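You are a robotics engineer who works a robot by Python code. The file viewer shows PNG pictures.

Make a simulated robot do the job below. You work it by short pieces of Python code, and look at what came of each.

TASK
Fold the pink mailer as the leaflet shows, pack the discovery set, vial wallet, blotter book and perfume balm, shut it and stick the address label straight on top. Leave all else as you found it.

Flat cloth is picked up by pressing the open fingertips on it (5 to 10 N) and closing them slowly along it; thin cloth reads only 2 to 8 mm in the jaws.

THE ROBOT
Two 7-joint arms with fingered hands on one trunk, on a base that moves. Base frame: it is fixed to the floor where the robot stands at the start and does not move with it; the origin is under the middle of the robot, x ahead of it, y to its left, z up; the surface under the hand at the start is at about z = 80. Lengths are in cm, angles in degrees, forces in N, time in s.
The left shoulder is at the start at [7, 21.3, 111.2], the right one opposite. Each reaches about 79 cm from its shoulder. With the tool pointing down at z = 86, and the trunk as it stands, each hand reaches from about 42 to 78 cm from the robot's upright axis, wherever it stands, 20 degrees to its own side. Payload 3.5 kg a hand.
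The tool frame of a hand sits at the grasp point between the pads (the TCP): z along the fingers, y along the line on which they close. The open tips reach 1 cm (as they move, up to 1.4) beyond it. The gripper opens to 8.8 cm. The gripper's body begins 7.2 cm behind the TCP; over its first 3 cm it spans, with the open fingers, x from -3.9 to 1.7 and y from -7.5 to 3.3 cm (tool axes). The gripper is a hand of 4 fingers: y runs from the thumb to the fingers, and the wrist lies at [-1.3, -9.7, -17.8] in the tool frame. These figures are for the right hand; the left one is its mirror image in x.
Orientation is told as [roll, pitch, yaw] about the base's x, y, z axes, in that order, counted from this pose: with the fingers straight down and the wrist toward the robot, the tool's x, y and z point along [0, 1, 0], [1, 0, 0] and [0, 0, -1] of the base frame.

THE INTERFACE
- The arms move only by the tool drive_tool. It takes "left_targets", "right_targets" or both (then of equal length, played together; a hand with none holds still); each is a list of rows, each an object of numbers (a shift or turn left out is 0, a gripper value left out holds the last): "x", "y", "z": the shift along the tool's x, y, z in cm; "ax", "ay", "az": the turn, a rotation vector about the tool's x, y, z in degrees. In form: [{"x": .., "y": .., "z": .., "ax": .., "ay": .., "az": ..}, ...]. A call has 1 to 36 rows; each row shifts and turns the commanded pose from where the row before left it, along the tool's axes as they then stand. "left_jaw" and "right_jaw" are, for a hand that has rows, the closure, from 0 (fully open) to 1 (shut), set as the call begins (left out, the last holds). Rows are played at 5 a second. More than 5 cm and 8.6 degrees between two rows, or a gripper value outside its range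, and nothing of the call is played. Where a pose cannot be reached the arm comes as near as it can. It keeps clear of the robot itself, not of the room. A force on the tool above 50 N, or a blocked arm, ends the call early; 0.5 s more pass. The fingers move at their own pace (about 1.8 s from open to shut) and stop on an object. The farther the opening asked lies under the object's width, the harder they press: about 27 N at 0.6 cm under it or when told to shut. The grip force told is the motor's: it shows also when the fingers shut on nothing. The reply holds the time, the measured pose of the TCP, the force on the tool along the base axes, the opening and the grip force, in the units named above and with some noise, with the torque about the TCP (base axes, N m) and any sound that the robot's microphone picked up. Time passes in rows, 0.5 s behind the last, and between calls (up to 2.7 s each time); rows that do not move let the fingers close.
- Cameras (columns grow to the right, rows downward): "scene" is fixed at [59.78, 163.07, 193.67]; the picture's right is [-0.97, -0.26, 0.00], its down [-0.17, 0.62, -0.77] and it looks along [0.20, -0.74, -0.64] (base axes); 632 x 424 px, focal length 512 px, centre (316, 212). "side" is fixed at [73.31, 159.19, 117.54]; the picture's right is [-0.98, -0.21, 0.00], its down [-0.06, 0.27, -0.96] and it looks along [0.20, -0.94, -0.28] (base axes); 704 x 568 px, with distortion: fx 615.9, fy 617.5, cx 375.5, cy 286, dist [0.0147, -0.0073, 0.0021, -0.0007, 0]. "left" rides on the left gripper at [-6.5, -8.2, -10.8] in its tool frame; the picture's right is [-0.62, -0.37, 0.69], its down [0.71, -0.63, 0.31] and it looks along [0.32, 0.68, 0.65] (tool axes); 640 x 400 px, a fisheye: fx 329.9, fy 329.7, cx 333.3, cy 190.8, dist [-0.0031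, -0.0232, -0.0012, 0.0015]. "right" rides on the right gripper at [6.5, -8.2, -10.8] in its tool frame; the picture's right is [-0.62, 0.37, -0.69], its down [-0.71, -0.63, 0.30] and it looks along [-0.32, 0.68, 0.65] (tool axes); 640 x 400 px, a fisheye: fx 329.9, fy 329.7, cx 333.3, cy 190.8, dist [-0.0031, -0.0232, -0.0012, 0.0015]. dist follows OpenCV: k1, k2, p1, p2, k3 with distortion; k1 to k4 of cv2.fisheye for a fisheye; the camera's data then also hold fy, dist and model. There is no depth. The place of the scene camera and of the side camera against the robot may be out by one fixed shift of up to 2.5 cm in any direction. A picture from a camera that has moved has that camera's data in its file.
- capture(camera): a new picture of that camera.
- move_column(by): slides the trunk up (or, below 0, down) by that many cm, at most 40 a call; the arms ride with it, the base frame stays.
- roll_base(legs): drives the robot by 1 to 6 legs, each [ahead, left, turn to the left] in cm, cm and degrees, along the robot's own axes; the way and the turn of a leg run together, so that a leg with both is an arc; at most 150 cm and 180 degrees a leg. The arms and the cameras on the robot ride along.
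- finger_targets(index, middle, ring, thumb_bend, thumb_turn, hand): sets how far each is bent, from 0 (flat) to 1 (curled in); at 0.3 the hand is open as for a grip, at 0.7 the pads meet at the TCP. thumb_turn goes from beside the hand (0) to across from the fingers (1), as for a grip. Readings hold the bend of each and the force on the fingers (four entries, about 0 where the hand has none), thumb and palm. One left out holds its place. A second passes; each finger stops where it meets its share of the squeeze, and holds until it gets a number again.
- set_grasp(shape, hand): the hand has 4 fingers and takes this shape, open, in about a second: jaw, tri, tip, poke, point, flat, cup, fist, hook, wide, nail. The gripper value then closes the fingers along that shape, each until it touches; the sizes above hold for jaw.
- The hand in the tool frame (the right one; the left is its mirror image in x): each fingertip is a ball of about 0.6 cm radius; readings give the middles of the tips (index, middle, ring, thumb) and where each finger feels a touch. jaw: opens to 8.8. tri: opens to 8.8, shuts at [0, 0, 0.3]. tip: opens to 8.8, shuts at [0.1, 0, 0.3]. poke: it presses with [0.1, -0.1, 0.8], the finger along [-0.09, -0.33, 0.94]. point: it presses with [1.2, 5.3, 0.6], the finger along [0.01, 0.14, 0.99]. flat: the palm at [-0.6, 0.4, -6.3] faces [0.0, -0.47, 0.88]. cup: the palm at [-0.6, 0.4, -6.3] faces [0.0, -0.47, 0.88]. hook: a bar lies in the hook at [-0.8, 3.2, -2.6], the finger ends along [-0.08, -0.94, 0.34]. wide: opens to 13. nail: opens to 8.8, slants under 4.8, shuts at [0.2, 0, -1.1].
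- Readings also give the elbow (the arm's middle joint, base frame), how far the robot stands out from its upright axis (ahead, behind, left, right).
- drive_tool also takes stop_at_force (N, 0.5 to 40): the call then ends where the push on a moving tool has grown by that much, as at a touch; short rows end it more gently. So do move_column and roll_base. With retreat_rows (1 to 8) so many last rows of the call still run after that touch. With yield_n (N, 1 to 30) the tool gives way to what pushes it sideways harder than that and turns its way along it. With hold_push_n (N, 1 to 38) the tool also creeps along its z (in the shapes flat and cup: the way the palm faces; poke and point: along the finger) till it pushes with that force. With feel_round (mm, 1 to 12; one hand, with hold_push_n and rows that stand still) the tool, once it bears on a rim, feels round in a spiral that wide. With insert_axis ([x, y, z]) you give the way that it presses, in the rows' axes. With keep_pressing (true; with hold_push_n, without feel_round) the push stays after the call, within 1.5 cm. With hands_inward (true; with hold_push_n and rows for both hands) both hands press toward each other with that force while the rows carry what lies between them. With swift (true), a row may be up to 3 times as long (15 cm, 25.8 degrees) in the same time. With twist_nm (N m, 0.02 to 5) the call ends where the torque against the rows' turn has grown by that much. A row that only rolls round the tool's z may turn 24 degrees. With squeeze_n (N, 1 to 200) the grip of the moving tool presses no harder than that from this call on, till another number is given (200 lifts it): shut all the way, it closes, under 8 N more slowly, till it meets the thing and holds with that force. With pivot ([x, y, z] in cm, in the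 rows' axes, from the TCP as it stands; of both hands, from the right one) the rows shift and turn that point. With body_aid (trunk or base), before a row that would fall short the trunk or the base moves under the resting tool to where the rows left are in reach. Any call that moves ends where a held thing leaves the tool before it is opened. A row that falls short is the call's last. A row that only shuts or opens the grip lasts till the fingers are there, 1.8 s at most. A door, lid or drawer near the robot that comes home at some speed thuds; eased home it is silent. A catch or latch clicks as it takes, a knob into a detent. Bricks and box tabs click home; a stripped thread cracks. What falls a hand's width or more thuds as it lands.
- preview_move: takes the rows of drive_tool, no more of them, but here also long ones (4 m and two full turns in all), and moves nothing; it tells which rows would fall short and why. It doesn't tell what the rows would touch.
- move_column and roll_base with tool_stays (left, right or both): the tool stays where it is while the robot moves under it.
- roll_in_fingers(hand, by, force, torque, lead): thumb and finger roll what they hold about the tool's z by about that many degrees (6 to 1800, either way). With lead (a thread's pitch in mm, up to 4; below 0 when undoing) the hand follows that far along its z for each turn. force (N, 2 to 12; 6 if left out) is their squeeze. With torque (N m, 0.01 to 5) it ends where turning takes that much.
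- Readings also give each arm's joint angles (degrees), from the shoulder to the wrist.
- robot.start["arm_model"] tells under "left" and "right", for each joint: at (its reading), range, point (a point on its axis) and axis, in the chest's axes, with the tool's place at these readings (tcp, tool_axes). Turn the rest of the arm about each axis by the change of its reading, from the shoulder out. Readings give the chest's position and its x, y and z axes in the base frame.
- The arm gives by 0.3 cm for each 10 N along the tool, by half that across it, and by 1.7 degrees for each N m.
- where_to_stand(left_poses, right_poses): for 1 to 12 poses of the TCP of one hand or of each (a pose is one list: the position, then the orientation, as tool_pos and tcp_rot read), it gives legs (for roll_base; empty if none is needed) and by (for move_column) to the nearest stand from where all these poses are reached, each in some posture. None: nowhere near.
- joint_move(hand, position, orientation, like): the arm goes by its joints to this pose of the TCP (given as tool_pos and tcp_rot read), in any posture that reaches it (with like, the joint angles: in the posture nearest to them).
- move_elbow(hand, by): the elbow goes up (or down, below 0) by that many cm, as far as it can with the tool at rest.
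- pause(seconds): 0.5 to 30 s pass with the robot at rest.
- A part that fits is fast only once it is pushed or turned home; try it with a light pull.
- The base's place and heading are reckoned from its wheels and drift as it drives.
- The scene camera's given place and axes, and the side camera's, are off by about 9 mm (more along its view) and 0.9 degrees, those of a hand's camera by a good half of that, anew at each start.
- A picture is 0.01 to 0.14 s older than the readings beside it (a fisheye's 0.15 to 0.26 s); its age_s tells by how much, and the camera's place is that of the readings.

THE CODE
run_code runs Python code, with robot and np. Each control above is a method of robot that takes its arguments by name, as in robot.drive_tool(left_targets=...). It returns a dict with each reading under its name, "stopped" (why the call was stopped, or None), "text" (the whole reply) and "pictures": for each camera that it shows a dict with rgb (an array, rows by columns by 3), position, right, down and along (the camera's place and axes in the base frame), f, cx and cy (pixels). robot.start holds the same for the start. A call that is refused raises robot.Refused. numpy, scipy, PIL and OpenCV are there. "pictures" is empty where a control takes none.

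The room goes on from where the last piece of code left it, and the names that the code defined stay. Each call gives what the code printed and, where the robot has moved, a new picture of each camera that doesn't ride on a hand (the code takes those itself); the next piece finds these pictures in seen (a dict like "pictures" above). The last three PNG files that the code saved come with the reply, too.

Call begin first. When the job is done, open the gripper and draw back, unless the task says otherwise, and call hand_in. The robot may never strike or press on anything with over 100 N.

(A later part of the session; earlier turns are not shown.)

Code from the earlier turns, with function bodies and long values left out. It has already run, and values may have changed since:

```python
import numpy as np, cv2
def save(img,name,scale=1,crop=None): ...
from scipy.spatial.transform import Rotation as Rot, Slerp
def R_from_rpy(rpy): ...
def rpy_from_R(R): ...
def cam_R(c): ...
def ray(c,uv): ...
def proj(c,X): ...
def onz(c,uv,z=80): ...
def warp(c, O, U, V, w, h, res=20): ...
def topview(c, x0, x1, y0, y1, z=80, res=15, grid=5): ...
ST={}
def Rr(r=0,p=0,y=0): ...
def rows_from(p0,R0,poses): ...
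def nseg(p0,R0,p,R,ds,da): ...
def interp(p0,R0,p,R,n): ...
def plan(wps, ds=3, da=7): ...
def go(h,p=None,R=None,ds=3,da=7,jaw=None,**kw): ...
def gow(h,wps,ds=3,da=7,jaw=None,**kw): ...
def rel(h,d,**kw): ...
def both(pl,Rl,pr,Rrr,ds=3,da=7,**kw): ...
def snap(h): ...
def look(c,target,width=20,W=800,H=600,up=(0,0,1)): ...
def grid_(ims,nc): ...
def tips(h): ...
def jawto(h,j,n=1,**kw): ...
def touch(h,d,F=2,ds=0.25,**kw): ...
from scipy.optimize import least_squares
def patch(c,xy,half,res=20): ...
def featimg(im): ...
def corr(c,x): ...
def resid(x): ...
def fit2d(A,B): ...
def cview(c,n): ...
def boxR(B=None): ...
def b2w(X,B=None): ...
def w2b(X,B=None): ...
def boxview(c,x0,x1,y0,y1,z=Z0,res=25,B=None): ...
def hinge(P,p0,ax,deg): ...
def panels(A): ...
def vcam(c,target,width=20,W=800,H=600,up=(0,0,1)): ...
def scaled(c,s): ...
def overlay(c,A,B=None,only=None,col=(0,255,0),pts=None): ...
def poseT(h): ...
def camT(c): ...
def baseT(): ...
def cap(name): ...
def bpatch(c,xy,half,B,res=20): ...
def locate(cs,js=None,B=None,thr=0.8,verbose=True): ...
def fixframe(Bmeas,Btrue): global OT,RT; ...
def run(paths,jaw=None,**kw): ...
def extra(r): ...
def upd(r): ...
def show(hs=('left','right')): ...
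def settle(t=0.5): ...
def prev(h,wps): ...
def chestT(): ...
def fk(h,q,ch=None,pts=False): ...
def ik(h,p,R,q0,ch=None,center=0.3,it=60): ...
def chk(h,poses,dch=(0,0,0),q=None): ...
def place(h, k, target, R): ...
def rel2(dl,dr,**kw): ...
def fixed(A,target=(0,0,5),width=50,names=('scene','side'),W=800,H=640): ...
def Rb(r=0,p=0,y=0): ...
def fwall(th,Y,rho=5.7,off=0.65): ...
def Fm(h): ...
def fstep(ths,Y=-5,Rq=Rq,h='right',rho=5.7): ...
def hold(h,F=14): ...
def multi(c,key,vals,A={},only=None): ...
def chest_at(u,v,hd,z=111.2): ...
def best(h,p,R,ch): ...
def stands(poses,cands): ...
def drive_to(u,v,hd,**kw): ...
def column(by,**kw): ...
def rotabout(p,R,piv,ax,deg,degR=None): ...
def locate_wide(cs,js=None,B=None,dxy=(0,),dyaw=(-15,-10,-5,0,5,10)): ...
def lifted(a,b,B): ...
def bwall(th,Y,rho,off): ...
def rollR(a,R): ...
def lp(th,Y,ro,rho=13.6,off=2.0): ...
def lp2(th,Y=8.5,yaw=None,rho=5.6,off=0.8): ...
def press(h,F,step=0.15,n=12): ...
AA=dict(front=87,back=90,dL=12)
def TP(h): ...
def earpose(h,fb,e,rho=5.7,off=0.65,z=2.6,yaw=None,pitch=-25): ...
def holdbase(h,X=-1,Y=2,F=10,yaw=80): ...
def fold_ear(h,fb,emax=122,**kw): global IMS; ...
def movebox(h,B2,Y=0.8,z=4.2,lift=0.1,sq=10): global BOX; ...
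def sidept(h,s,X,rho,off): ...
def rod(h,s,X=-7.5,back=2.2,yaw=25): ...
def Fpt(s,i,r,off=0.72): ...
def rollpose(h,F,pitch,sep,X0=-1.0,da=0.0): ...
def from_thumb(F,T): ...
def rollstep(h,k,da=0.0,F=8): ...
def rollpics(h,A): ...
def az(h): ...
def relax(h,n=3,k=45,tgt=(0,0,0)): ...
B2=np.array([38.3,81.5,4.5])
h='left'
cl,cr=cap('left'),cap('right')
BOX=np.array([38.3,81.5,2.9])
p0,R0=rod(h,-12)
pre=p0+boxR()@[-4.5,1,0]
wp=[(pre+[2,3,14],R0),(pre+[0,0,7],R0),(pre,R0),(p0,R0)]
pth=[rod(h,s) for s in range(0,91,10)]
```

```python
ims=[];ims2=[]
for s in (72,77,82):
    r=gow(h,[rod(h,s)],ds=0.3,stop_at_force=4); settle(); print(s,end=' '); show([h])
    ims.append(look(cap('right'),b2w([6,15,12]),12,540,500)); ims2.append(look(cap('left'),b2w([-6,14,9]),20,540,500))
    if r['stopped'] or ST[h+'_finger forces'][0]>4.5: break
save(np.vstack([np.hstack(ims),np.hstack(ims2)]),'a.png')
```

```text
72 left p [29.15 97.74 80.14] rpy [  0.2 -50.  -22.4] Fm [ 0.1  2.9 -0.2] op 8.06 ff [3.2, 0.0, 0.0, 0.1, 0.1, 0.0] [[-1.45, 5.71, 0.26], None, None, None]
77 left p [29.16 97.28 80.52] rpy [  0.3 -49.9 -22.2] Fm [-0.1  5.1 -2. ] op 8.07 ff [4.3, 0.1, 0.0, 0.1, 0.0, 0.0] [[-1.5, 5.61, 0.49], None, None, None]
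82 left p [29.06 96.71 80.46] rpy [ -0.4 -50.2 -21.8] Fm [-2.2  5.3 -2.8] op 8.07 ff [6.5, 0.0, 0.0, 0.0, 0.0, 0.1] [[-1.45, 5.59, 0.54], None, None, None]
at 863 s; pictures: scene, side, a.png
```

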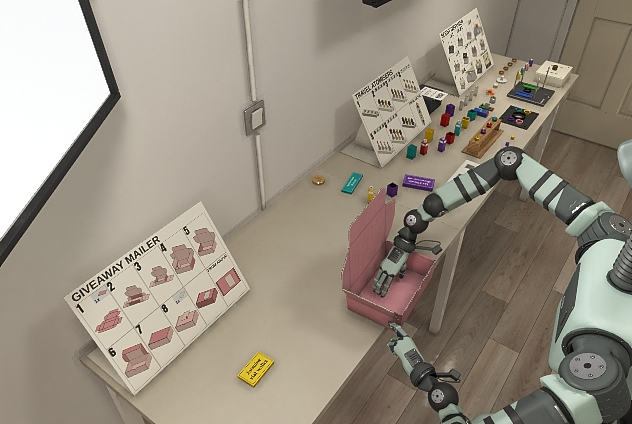

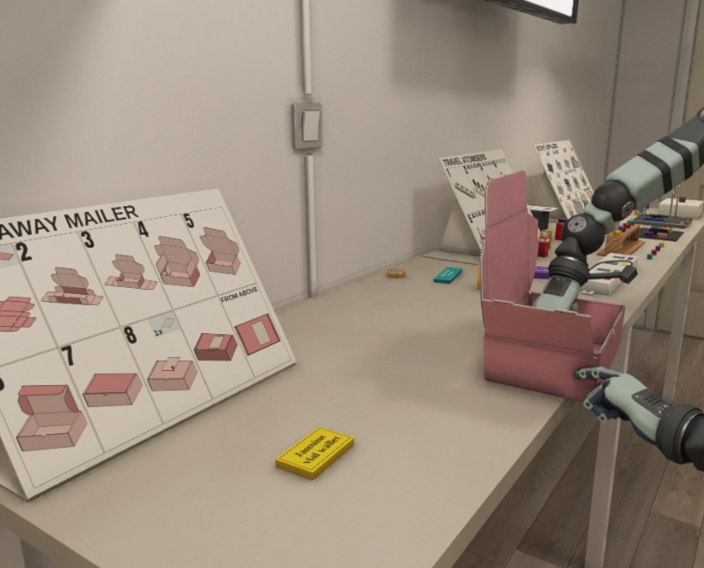

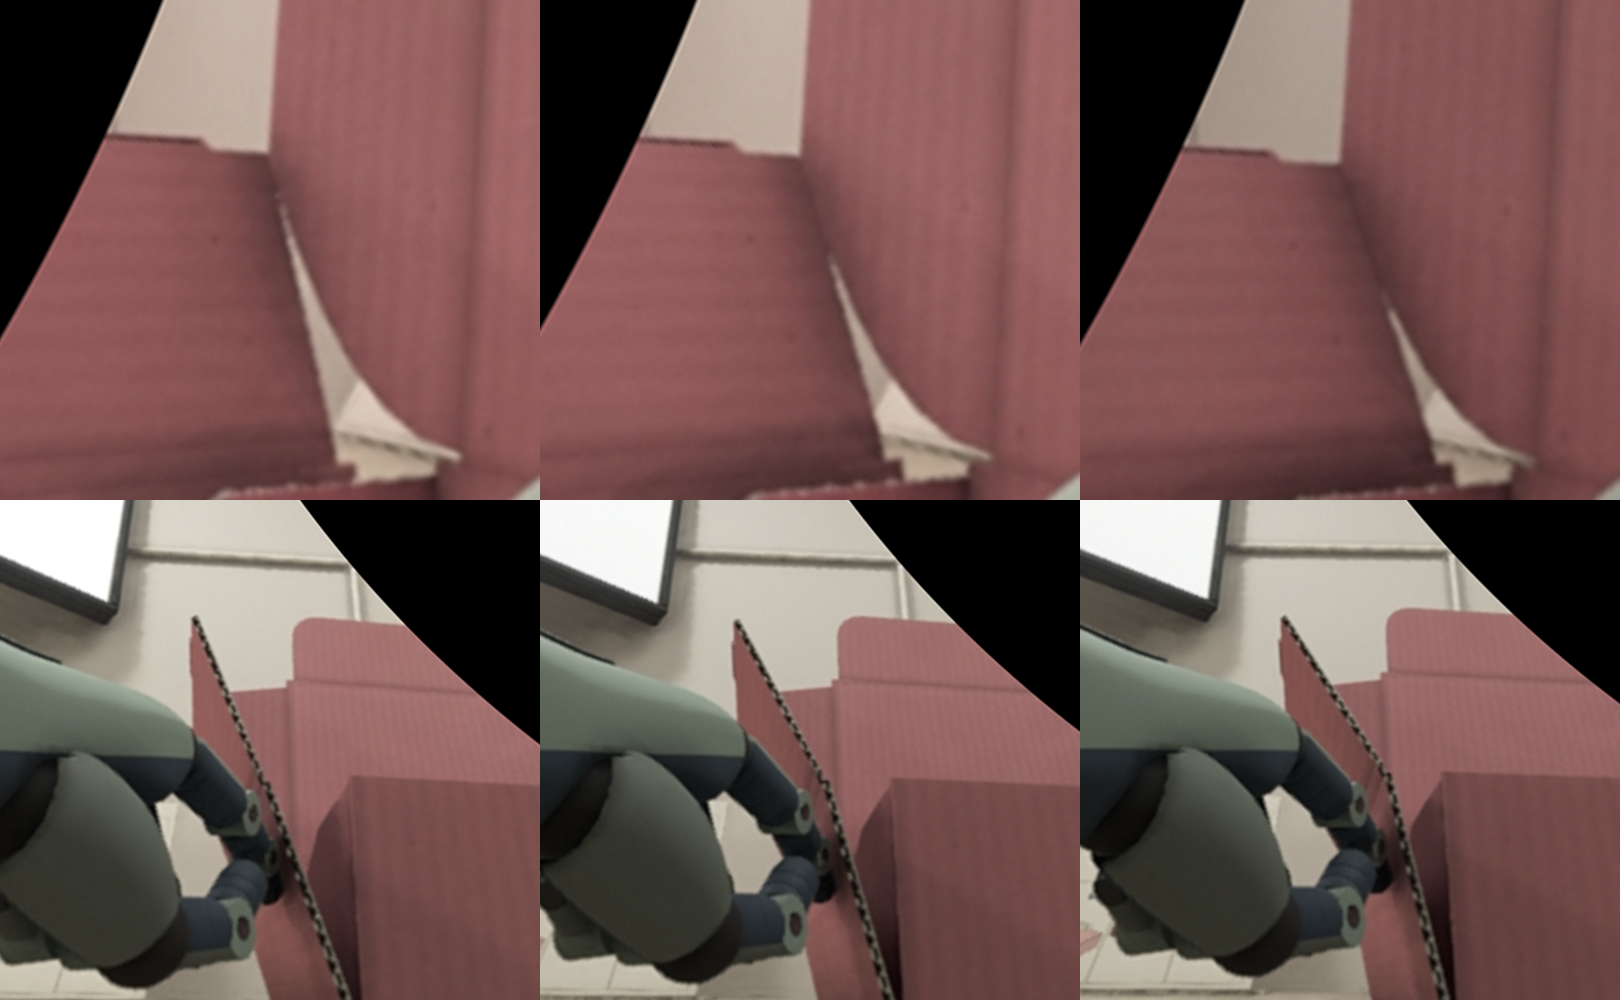

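```python
gow(h,[rod(h,s) for s in (72,62,55)],ds=0.4); settle(); show([h])
rel('right',[0,0,1.2])
def leanR(a,yaw=88): return Rot.from_rotvec(np.radians(a)*boxR()[:,1]).as_matrix()@Rb(0,-1.2,yaw)
ims=[]
for X,a in((2.5,0),(3.0,4),(3.0,8)):
    r=go('right',b2w([X,-3.0,2.2]),leanR(a),ds=0.5,da=1.5,stop_at_force=3); settle(); show(['right'])
    ims.append(multi(vcam(cap('side'),b2w([6,6,15]),32,540,640),'lid',[0],A={**AA,'back':86},only=['lid','tuck','dL','dR']))
    if r['stopped']: break
save(np.hstack(ims),'a.png')
```

```text
left p [29.06 98.79 79.2 ] rpy [  0.6 -50.  -22.7] Fm [ 0.4  0.2 -0.1] op 0.01 ff [0.1, 0.0, 0.1, 0.0, 0.1, 0.1] 
right p [41.04 78.73 82.21] rpy [-0.1 -1.1 90.8] Fm [ 0.1 -0.1  0.1] op 8.57 ff [0.0, 0.1, 0.0, 0.0, 0.1, 0.1] 
right p [41.57 78.65 82.18] rpy [ 3.9 -1.2 90.7] Fm [-0.2  0.  -0.2] op 8.57 ff [0.1, 0.0, 0.0, 0.0, 0.0, 0.0] 
right p [41.29 78.56 82.21] rpy [ 8.4 -0.9 90.9] Fm [ 0.2 -0.1 -0.2] op 8.57 ff [0.0, 0.0, 0.0, 0.1, 0.0, 0.1]
at 873 s; pictures: scene, side, a.png
```

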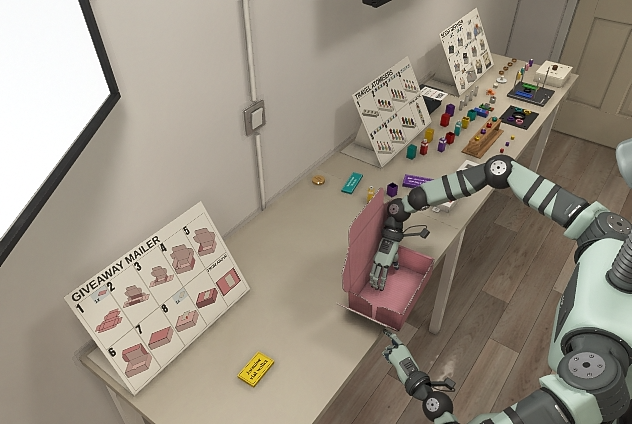

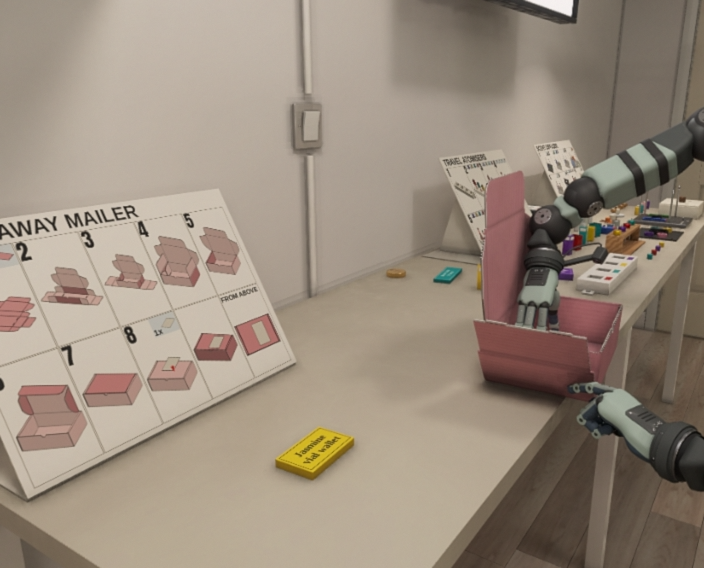

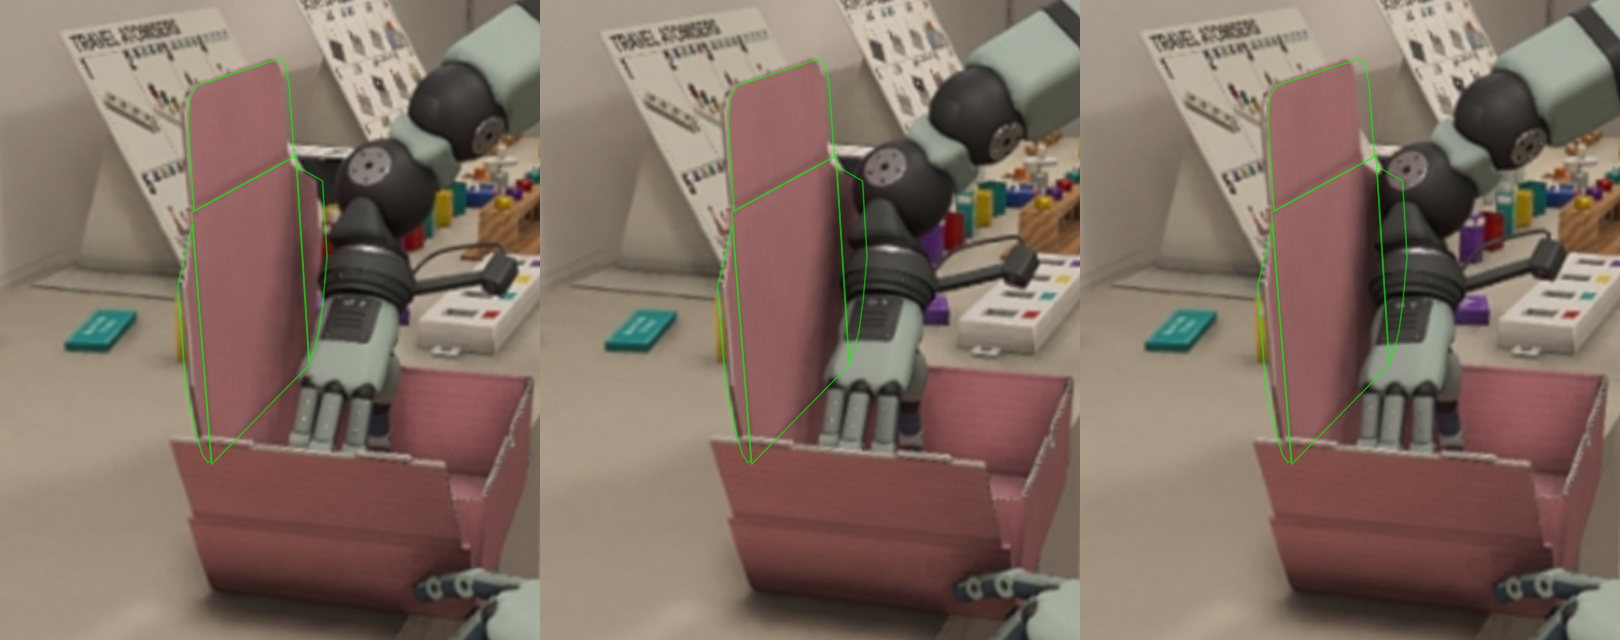

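```python
go('right',b2w([3.2,-3.0,2.2]),leanR(4),ds=0.5,da=2)
touch('right',[0,0,-2],2,0.25); press('right',13)
ims=[look(cap('side'),b2w([6,6,15]),32,540,640)]
for k in range(2):
    p,R=poseT('right'); piv=(tips('right')[1]+tips('right')[3])/2
    r=go('right',*rotabout(p,R,piv,boxR()[:,1],4.5),da=1.5); settle(); show(['right'])
    ims.append(look(cap('side'),b2w([6,6,15]),32,540,640))
save(np.hstack(ims),'a.png')
cl=cap('left')
save(np.hstack([overlay(vcam(cl,b2w([-3,10,7]),30,800,700),{**AA,'sL':52}),overlay(vcam(cap('scene'),b2w([0,4,10]),40,800,700),{**AA,'sL':52})]),'b.png')
```

```text
>> stopped in row 6 (right hand): the force on the tool changed by as much as was asked; the commanded pose now lies on the row's line, as far along as the tool got
right p [41.81 78.71 81.04] rpy [ 3.3 -2.  91.2] Fm [-1.9 -2.7 13.5] op 8.73 ff [0.0, 10.6, 0.0, 0.1, 3.2, 0.1] [None, [-1.3, 5.33, 0.8], None, [-0.01, -5.04, 0.69]]
right p [41.81 78.76 81.11] rpy [ 7.5 -2.4 90.8] Fm [-0.3 -3.9 13.6] op 8.28 ff [0.0, 12.3, 0.0, 0.0, 1.9, 0.0] [None, [-1.32, 5.14, 0.79], None, [-0.16, -5.15, 0.59]]
right p [41.87 78.85 81.29] rpy [12.2 -2.5 90.9] Fm [ 0.6 -4.2 15.9] op 8.16 ff [0.1, 14.4, 0.1, 0.2, 0.4, 0.1] [None, [-1.27, 5.28, 0.97], None, [-0.09, -4.84, 0.79]]
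at 885 s; pictures: scene, side, a.png, b.png
```

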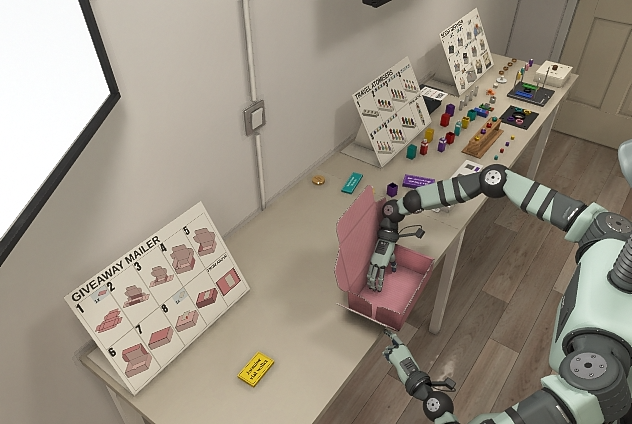

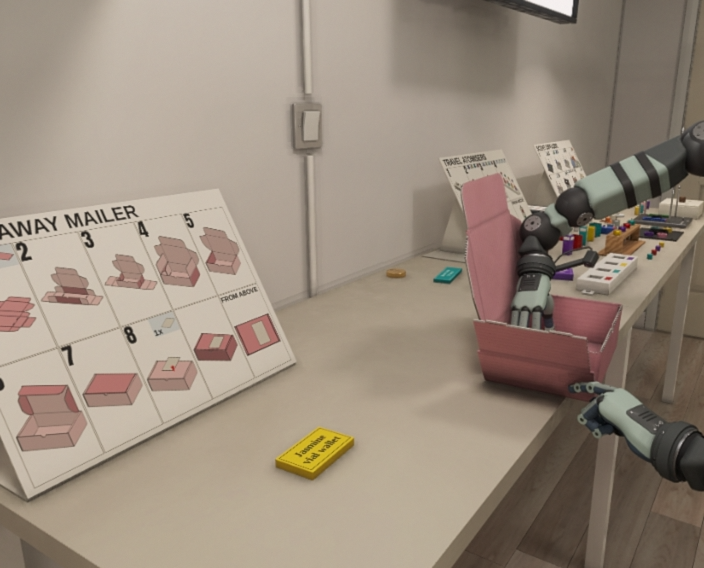

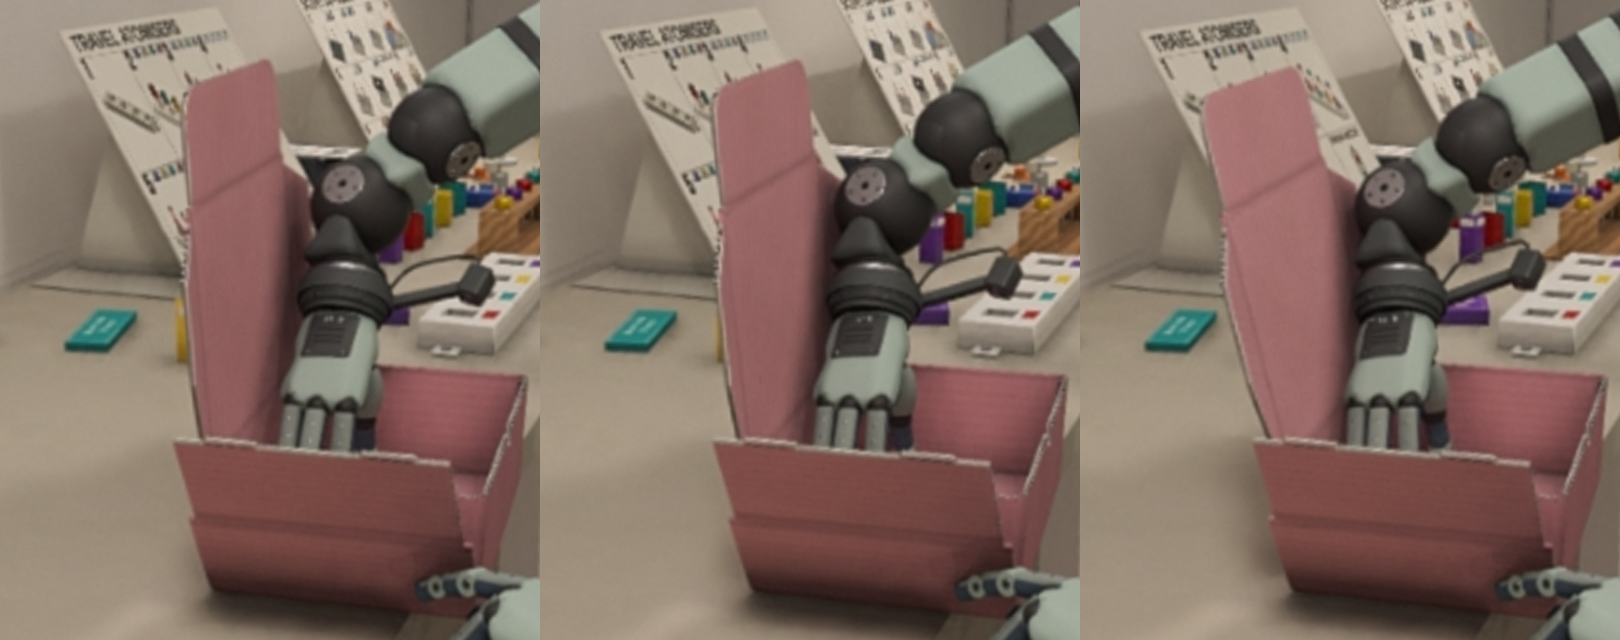

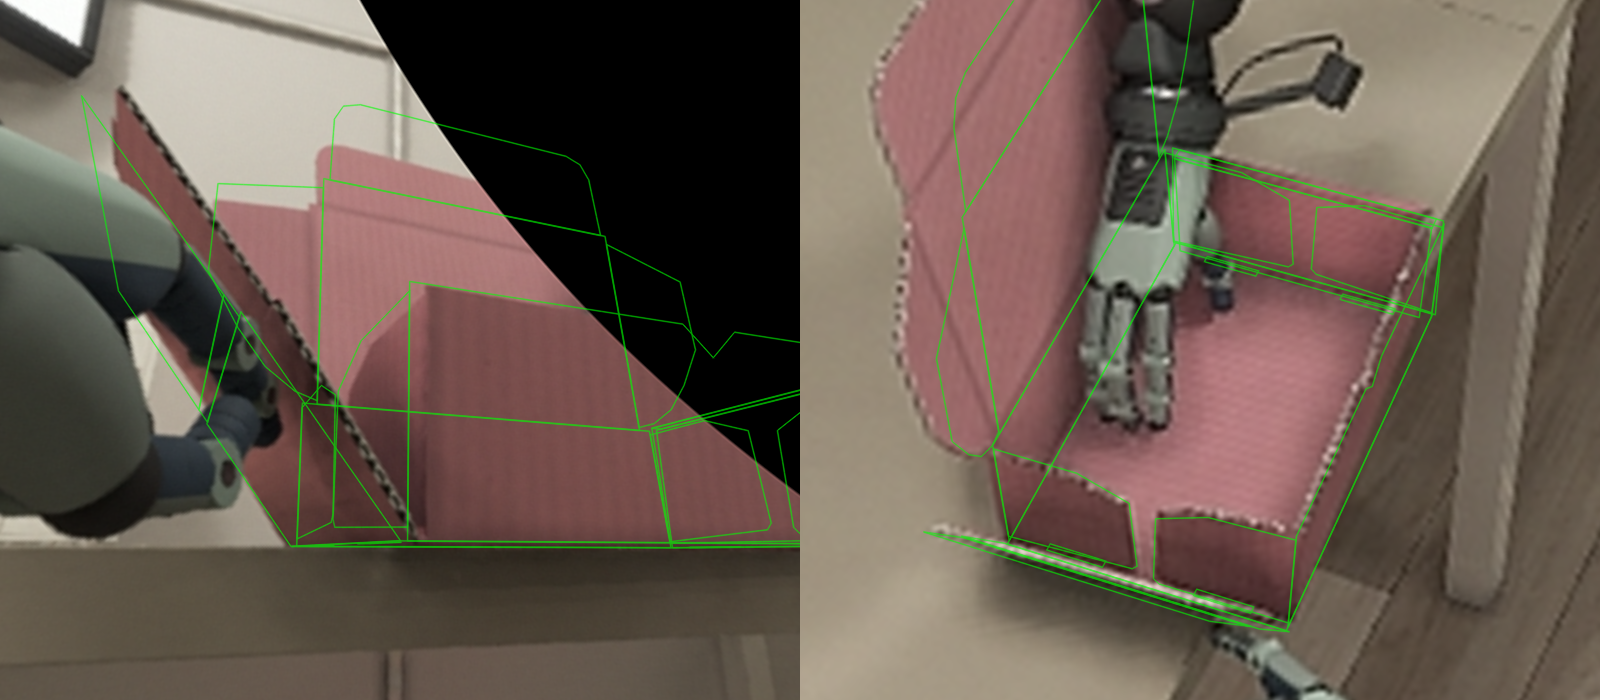

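```python
p,R=poseT('right'); go('right',*rotabout(p,R,tips('right')[1],boxR()[:,0],1.6),da=1); settle(); show(['right'])
def pinkness(rgb):
    a=rgb.astype(np.float32); return (a[...,0]-a[...,1])/(a.sum(2)+10)
def fitedges(items,B=None,w=0.9,verbose=True,extra_par=None):
    # items: list of (camera, [(P,Q),...]) box-frame segments that are pink/non-pink borders
    B=BOX.copy() if B is None else np.array(B,float)
    PK=[cv2.GaussianBlur(pinkness(c['rgb']),(0,0),0.7) for c,_ in items]
    for it in range(4):
        ob=[]
        for k,(c,segs) in enumerate(items):
            for P,Q in segs:
                P,Q=np.array(P,float),np.array(Q,float); L=np.linalg.norm(Q-P)
                for t in np.linspace(0.08,0.92,max(3,int(L/0.7))):
                    X=P+(Q-P)*t; a,b=proj(c,b2w([X,X+(Q-P)/L*0.2],B)); n=np.array([a[1]-b[1],b[0]-a[0]]); n/=np.linalg.norm(n)+1e-9
                    sc=c['f']/np.linalg.norm(b2w(X,B)-c['position']); ww=max(2.0,w*sc/(1+it*0.4)); s=np.linspace(-ww,ww,41)
                    uv=(a+s[:,None]*n).astype(np.float32)
                    if uv.min()<2 or uv[:,0].max()>c['rgb'].shape[1]-3 or uv[:,1].max()>c['rgb'].shape[0]-3: continue
                    v=cv2.remap(PK[k],uv[None,:,0],uv[None,:,1],cv2.INTER_LINEAR)[0]
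                    if np.ptp(v)<0.05: continue
                    g=np.abs(np.gradient(v)); g=np.where(g>0.6*g.max(),g,0); ob.append((k,X,a+n*(g@s/g.sum()),n,sc))
        def f(x):
            out=[]
            for k,(c,_) in enumerate(items):
                o=[q for q in ob if q[0]==k]
                if o: out.append(((proj(c,b2w([q[1] for q in o],x))-np.array([q[2] for q in o]))*np.array([q[3] for q in o])).sum(1)/np.array([q[4] for q in o]))
            return np.r_[np.concatenate(out),(x-B)*0.02]
        s_=least_squares(f,B,loss='cauchy',f_scale=0.08); B=s_.x
    if verbose: print('fit',B,'n',len(ob),'med',np.median(np.abs(s_.fun)).round(3))
    return B
cs,cd,cl=cap('scene'),cap('side'),cap('left')
TOP=7.55
segs=[([-7.4,-11.93,TOP],[3,-11.93,TOP]),([-7.85,-11.5,0.0],[-7.85,11.5,0.0]),([-8.0,-11.7,7.3],[-7.85,-11.7,0.2]),([8.2,11.7,7],[7.85,11.7,0.3])]
B1=fitedges([(cs,segs),(cd,segs[1:3]+[([-3,11.9,0.0],[7.8,11.9,0.0])])],B=BOX+[0.35,-0.3,2])
save(np.hstack([overlay(vcam(cl,b2w([-3,10,7]),30,800,700),{**AA,'sL':55},B1),overlay(vcam(cs,b2w([0,4,5]),36,800,700),{**AA,'sL':55,'lid':-10},B1)]),'b.png')
```

```text
right p [41.86 78.94 81.22] rpy [12.2 -3.2 90.8] Fm [ 0.6 -0.5 16.6] op 7.96 ff [0.0, 10.6, 0.0, 0.1, 6.7, 0.1] [None, [-1.3, 5.24, 0.9], None, [-0.52, -5.58, 0.53]]
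fit [38.82 81.53  5.37] n 112 med 0.083
at 889 s; pictures: scene, side, b.png
```

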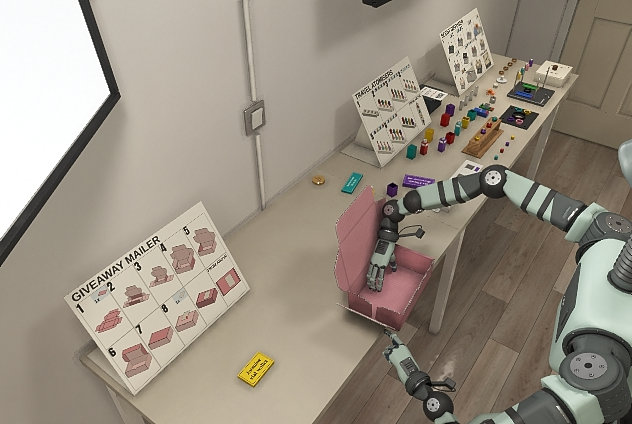

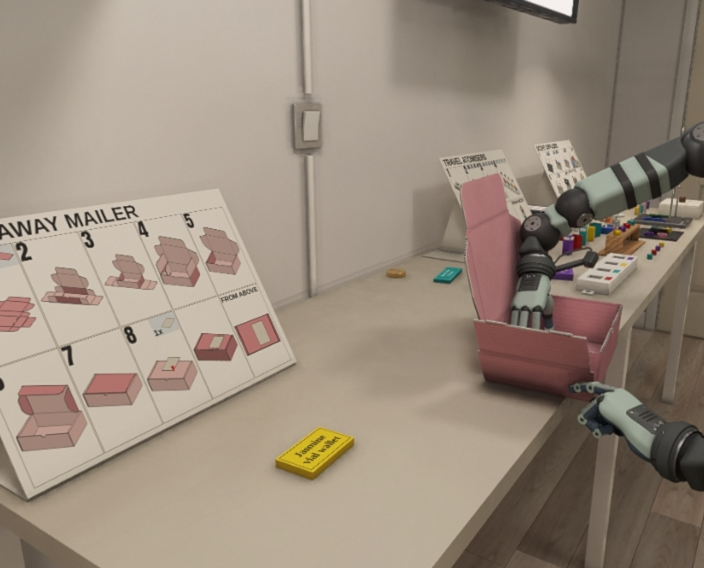

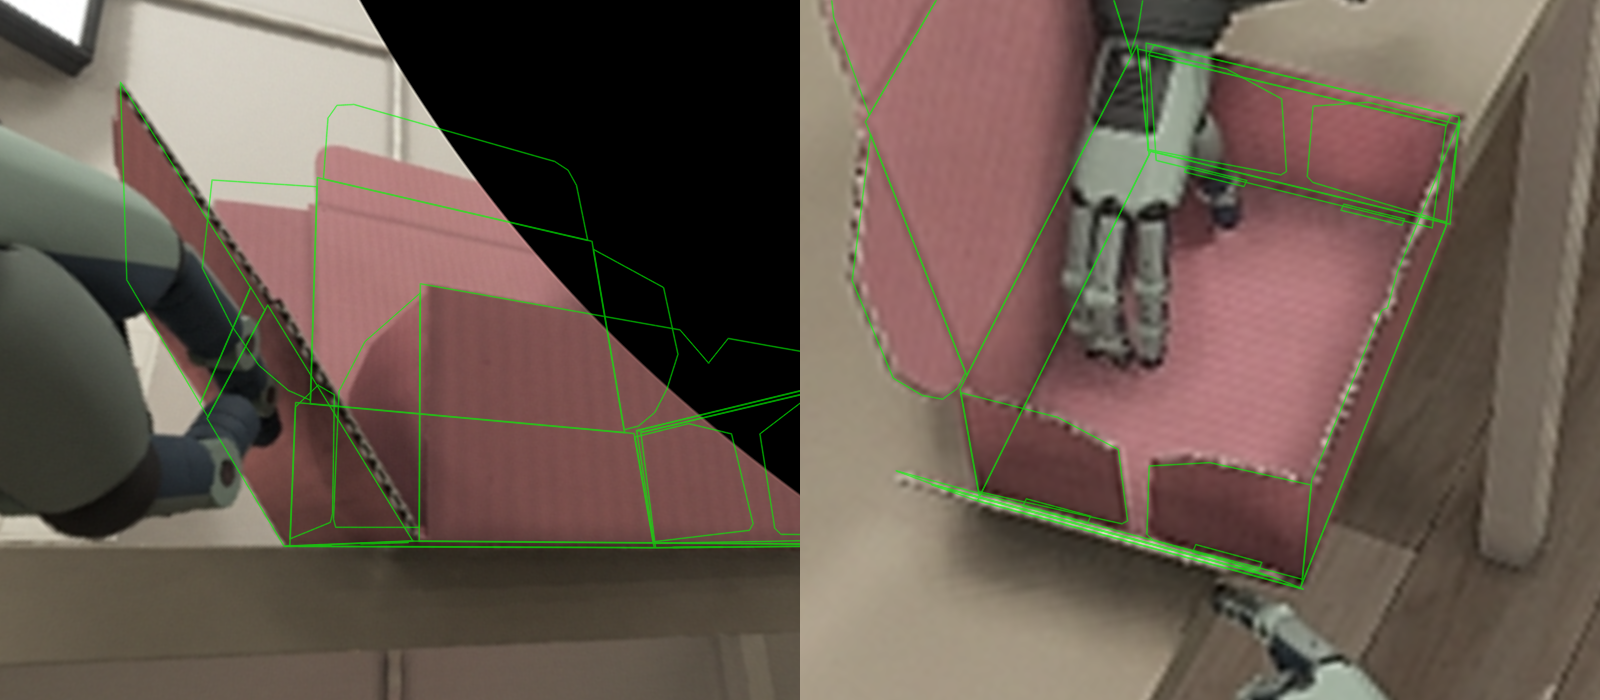

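```python
BOX=B1+[0,-0.2,0]; AA.update(lid=-10)
ims=[]
for ss in ([60,68],[76],[84],[90]):
    r=gow(h,[rod(h,s) for s in ss],ds=0.4,stop_at_force=5); settle(); print(ss[-1],end=' '); show([h])
    if r['stopped'] or ST[h+'_finger forces'][0]>4.5: break
ims.append(overlay(vcam(cap('left'),b2w([-3,12,7]),26,800,700),{**AA,'sL':90})); ims.append(look(cap('right'),b2w([2,12,8]),24,800,700))
save(np.hstack(ims),'a.png')
```

```text
68 left p [28.88 97.44 79.76] rpy [  0.  -49.8 -19.6] Fm [-0.   0.9 -0.8] op 0.0 ff [0.9, 0.0, 0.0, 0.0, 0.0, 0.0] [[-1.47, 5.76, 0.38], None, None, None]
76 left p [29.17 96.71 80.37] rpy [ -0.1 -50.2 -19.4] Fm [ 0.2  1.3 -0.7] op 8.09 ff [1.1, 0.1, 0.0, 0.0, 0.0, 0.0] [[-1.59, 5.66, 0.37], None, None, None]
84 left p [29.07 96.21 80.81] rpy [ -0.2 -50.1 -19.1] Fm [ 0.3  1.6 -0.8] op 8.09 ff [1.7, 0.0, 0.0, 0.1, 0.0, 0.0] [[-1.61, 5.69, 0.38], None, None, None]
  >> stopped in row 3 (left hand): the force on the tool changed by as much as was asked; the commanded pose now lies on the row's line, as far along as the tool got
90 left p [29.19 95.29 80.91] rpy [ -0.4 -49.9 -19.8] Fm [-0.7  1.  -0.2] op 0.0 ff [0.7, 0.0, 0.0, 0.0, 0.1, 0.1] [[-1.61, 5.81, 0.34], None, None, None]
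at 898 s; pictures: scene, side, a.png
```

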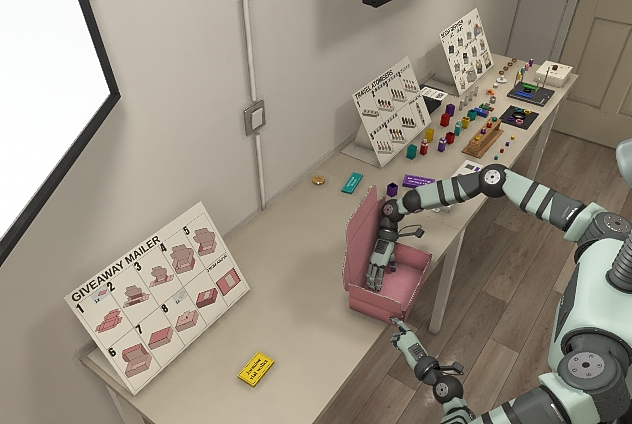

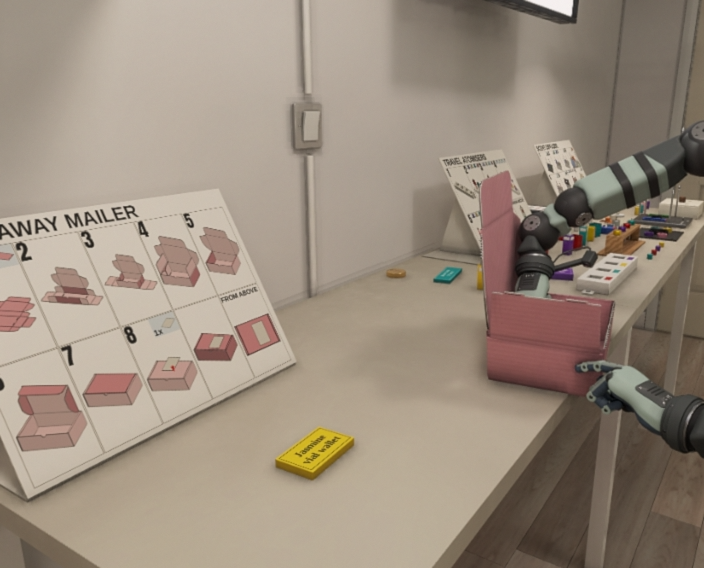

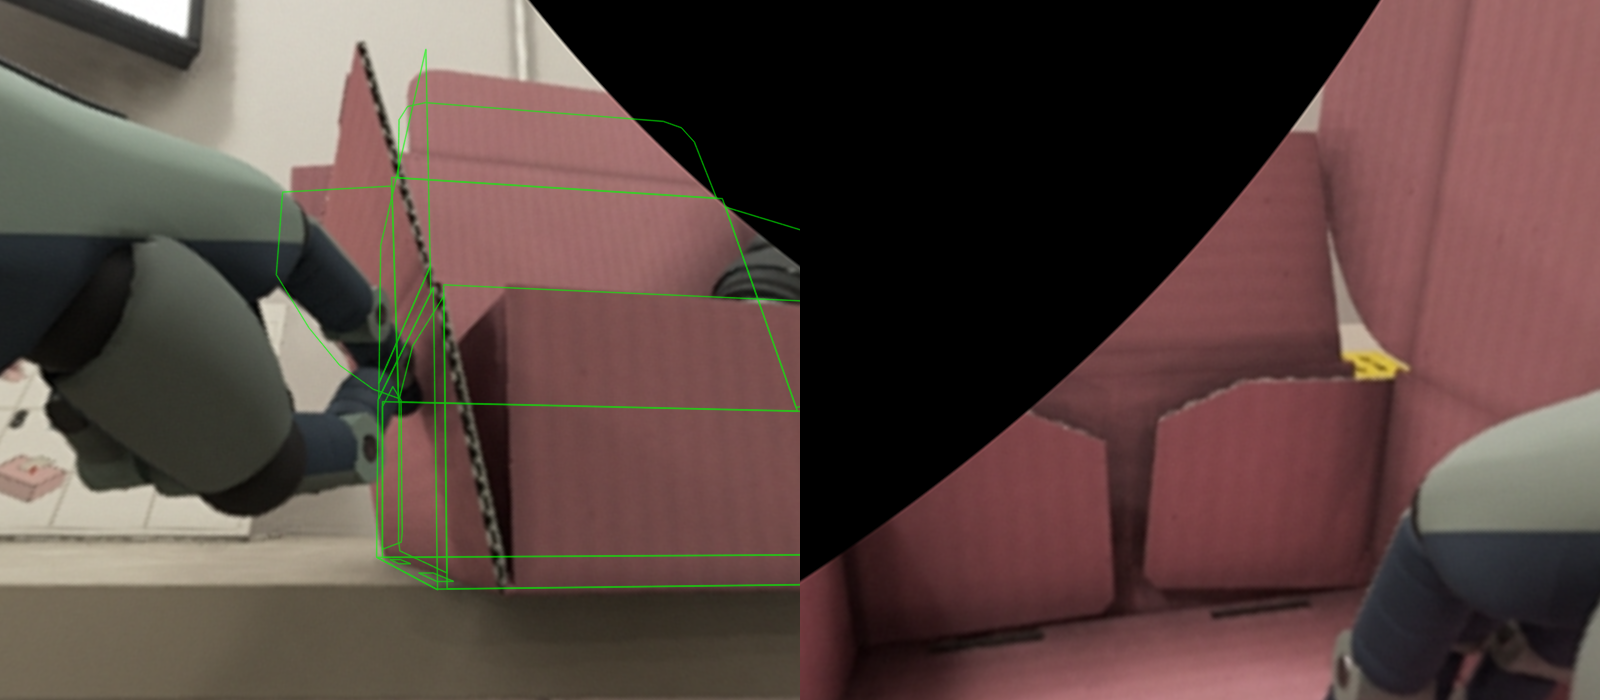

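```python
p,R=poseT(h); gow(h,[(p+boxR()@[0,1.2,-0.4],R),(p+boxR()@[-0.5,3.5,-1.5],R),(p+boxR()@[-4,7,0],R),(b2w([-8,33,12]),Rb(0,-35,-70))],ds=1.2)
upd(robot.set_grasp(shape='jaw',hand='left'))
go('left',b2w([-4,36,16]),Rb(0,-10,-72)); settle(); show()
cs,cd,cl=cap('scene'),cap('side'),cap('left')
B1=fitedges([(cs,segs)],B=BOX+[0.2,-0.4,5],w=1.3)
save(np.hstack([overlay(vcam(cl,b2w([-2,10,7]),34,800,700),{**AA,'sL':55,'lid':-3},B1),overlay(vcam(cs,b2w([0,4,5]),36,800,700),{**AA,'sL':55,'lid':-3},B1)]),'b.png')
```

```text
left p [ 31.64 116.7   96.1 ] rpy [  0.  -10.2 -66.8] Fm [ 0.2  0.  -0.1] op 8.63 ff [0.0, 0.0, 0.1, 0.0, 0.1, 0.1] 
right p [42.03 78.94 81.24] rpy [12.2 -2.7 90.7] Fm [-0.  -0.4  2.6] op 7.72 ff [0.0, 0.0, 0.0, 0.0, 3.2, 0.0] [None, None, None, [-0.37, -5.07, 0.69]]
fit [39.53 80.63  9.28] n 42 med 0.079
at 909 s; pictures: scene, side, b.png
```

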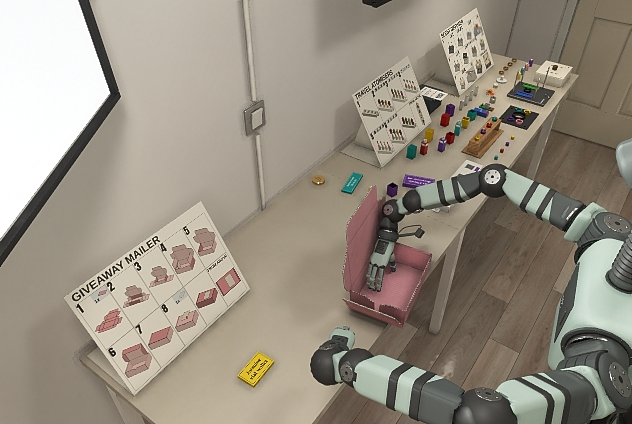

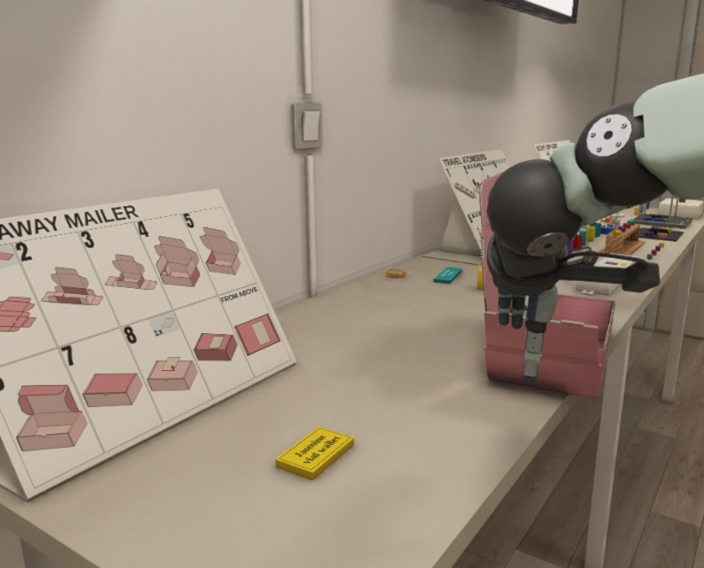

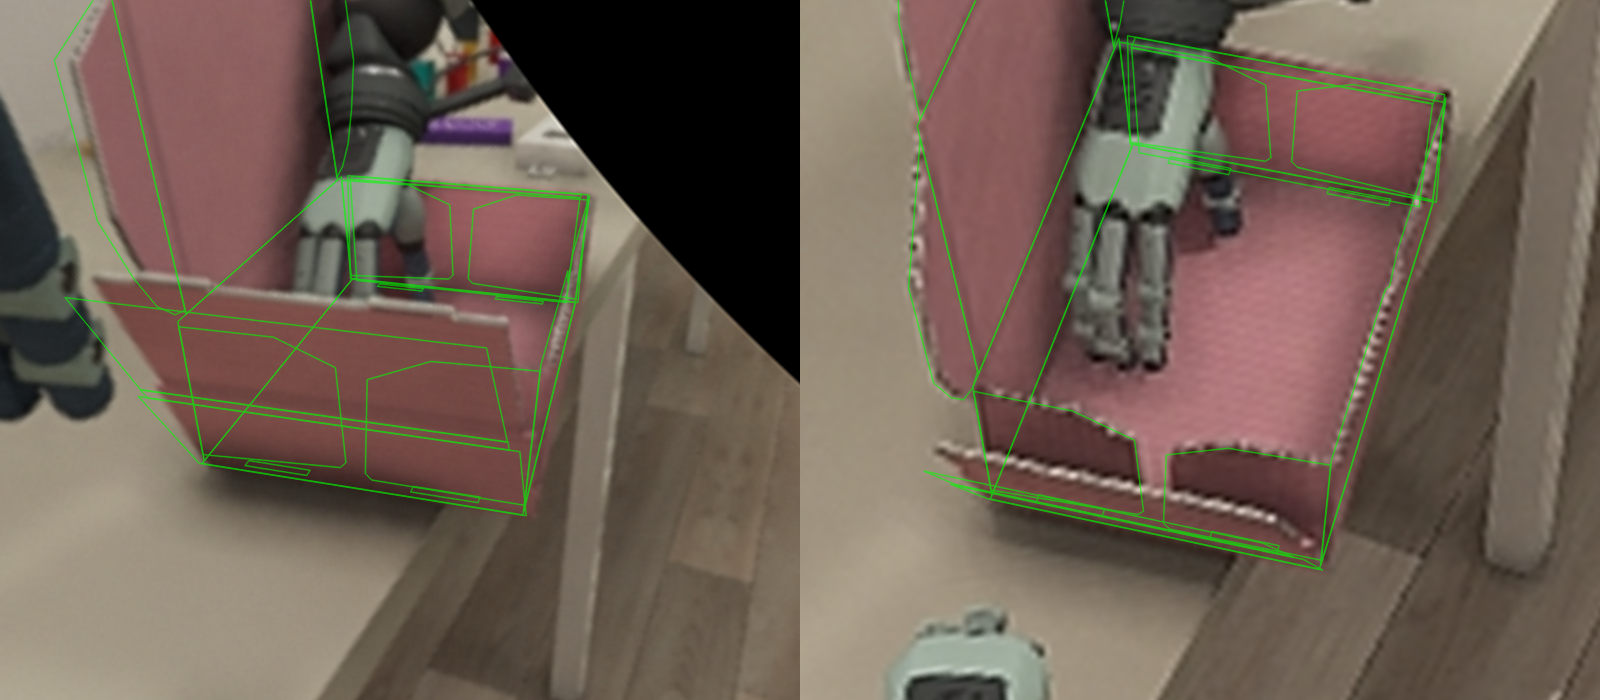

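```python
BOX=B1+[-0.1,0,0]
rel('right',[0,0,1.3])
tg=(b2w([3.0,-3.2,2.3]),leanR(-6,110))
if prev('right',[(b2w([2.0,-3.2,2.5]),leanR(0,90)),tg,(b2w([3.0,-3.2,1.1]),leanR(4,110))]):
    gow('right',[(b2w([2.0,-3.2,2.5]),leanR(0,90)),tg],ds=0.5,da=2.5,stop_at_force=3)
    touch('right',[0,0,-2],2,0.25); press('right',12)
    ims=[look(cap('side'),b2w([6,6,15]),32,540,640)]
    for k in range(2):
        p,R=poseT('right'); piv=(tips('right')[1]+tips('right')[3])/2; ax=tips('right')[1]-tips('right')[3]; ax[2]=0; ax/=np.linalg.norm(ax)
        r=go('right',*rotabout(p,R,piv,ax,4.5),da=1.5); settle(); show(['right'])
        ims.append(look(cap('side'),b2w([6,6,15]),32,540,640))
    press('right',14)
    save(np.hstack(ims),'a.png')
    cs,cl=cap('scene'),cap('left'); B1=fitedges([(cs,segs)],w=1.0)
    save(np.hstack([overlay(vcam(cl,b2w([-2,10,9]),34,800,700),{**AA,'sL':63,'lid':-6},B1),overlay(vcam(cs,b2w([0,4,9]),42,800,700),{**AA,'sL':63,'lid':-6},B1)]),'b.png')
```

```text
PREV every row is in reach
  >> stopped in row 6 (right hand): the force on the tool changed by as much as was asked; the commanded pose now lies on the row's line, as far along as the tool got
right p [43.05 77.94 81.19] rpy [ -6.1  -0.4 119.3] Fm [-0.9 -2.6 13.6] op 7.95 ff [0.0, 13.2, 0.0, 0.0, 0.0, 0.1] [None, [-0.6, 5.27, 1.06], None, None]
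right p [43.11 77.99 81.17] rpy [ -1.8  -0.7 119.1] Fm [ 0.5 -1.7 13.8] op 7.95 ff [0.1, 13.8, 0.0, 0.0, 0.0, 0.0] [None, [-0.68, 5.32, 0.87], None, None]
right p [43.16 77.99 81.1 ] rpy [  2.5  -1.1 118.9] Fm [ 1.8 -1.  14.2] op 7.93 ff [0.0, 14.8, 0.0, 0.0, 0.1, 0.1] [None, [-1.27, 5.23, 0.86], None, None]
right p [43.17 78.   81.13] rpy [  2.5  -1.2 118.9] Fm [ 1.9 -1.3 15.3] op 7.97 ff [0.0, 14.9, 0.0, 0.0, 0.0, 0.1] [None, [-1.28, 5.13, 0.93], None, None]
fit [39.43 80.59  9.59] n 59 med 0.037
at 928 s; pictures: scene, side, a.png, b.png
```

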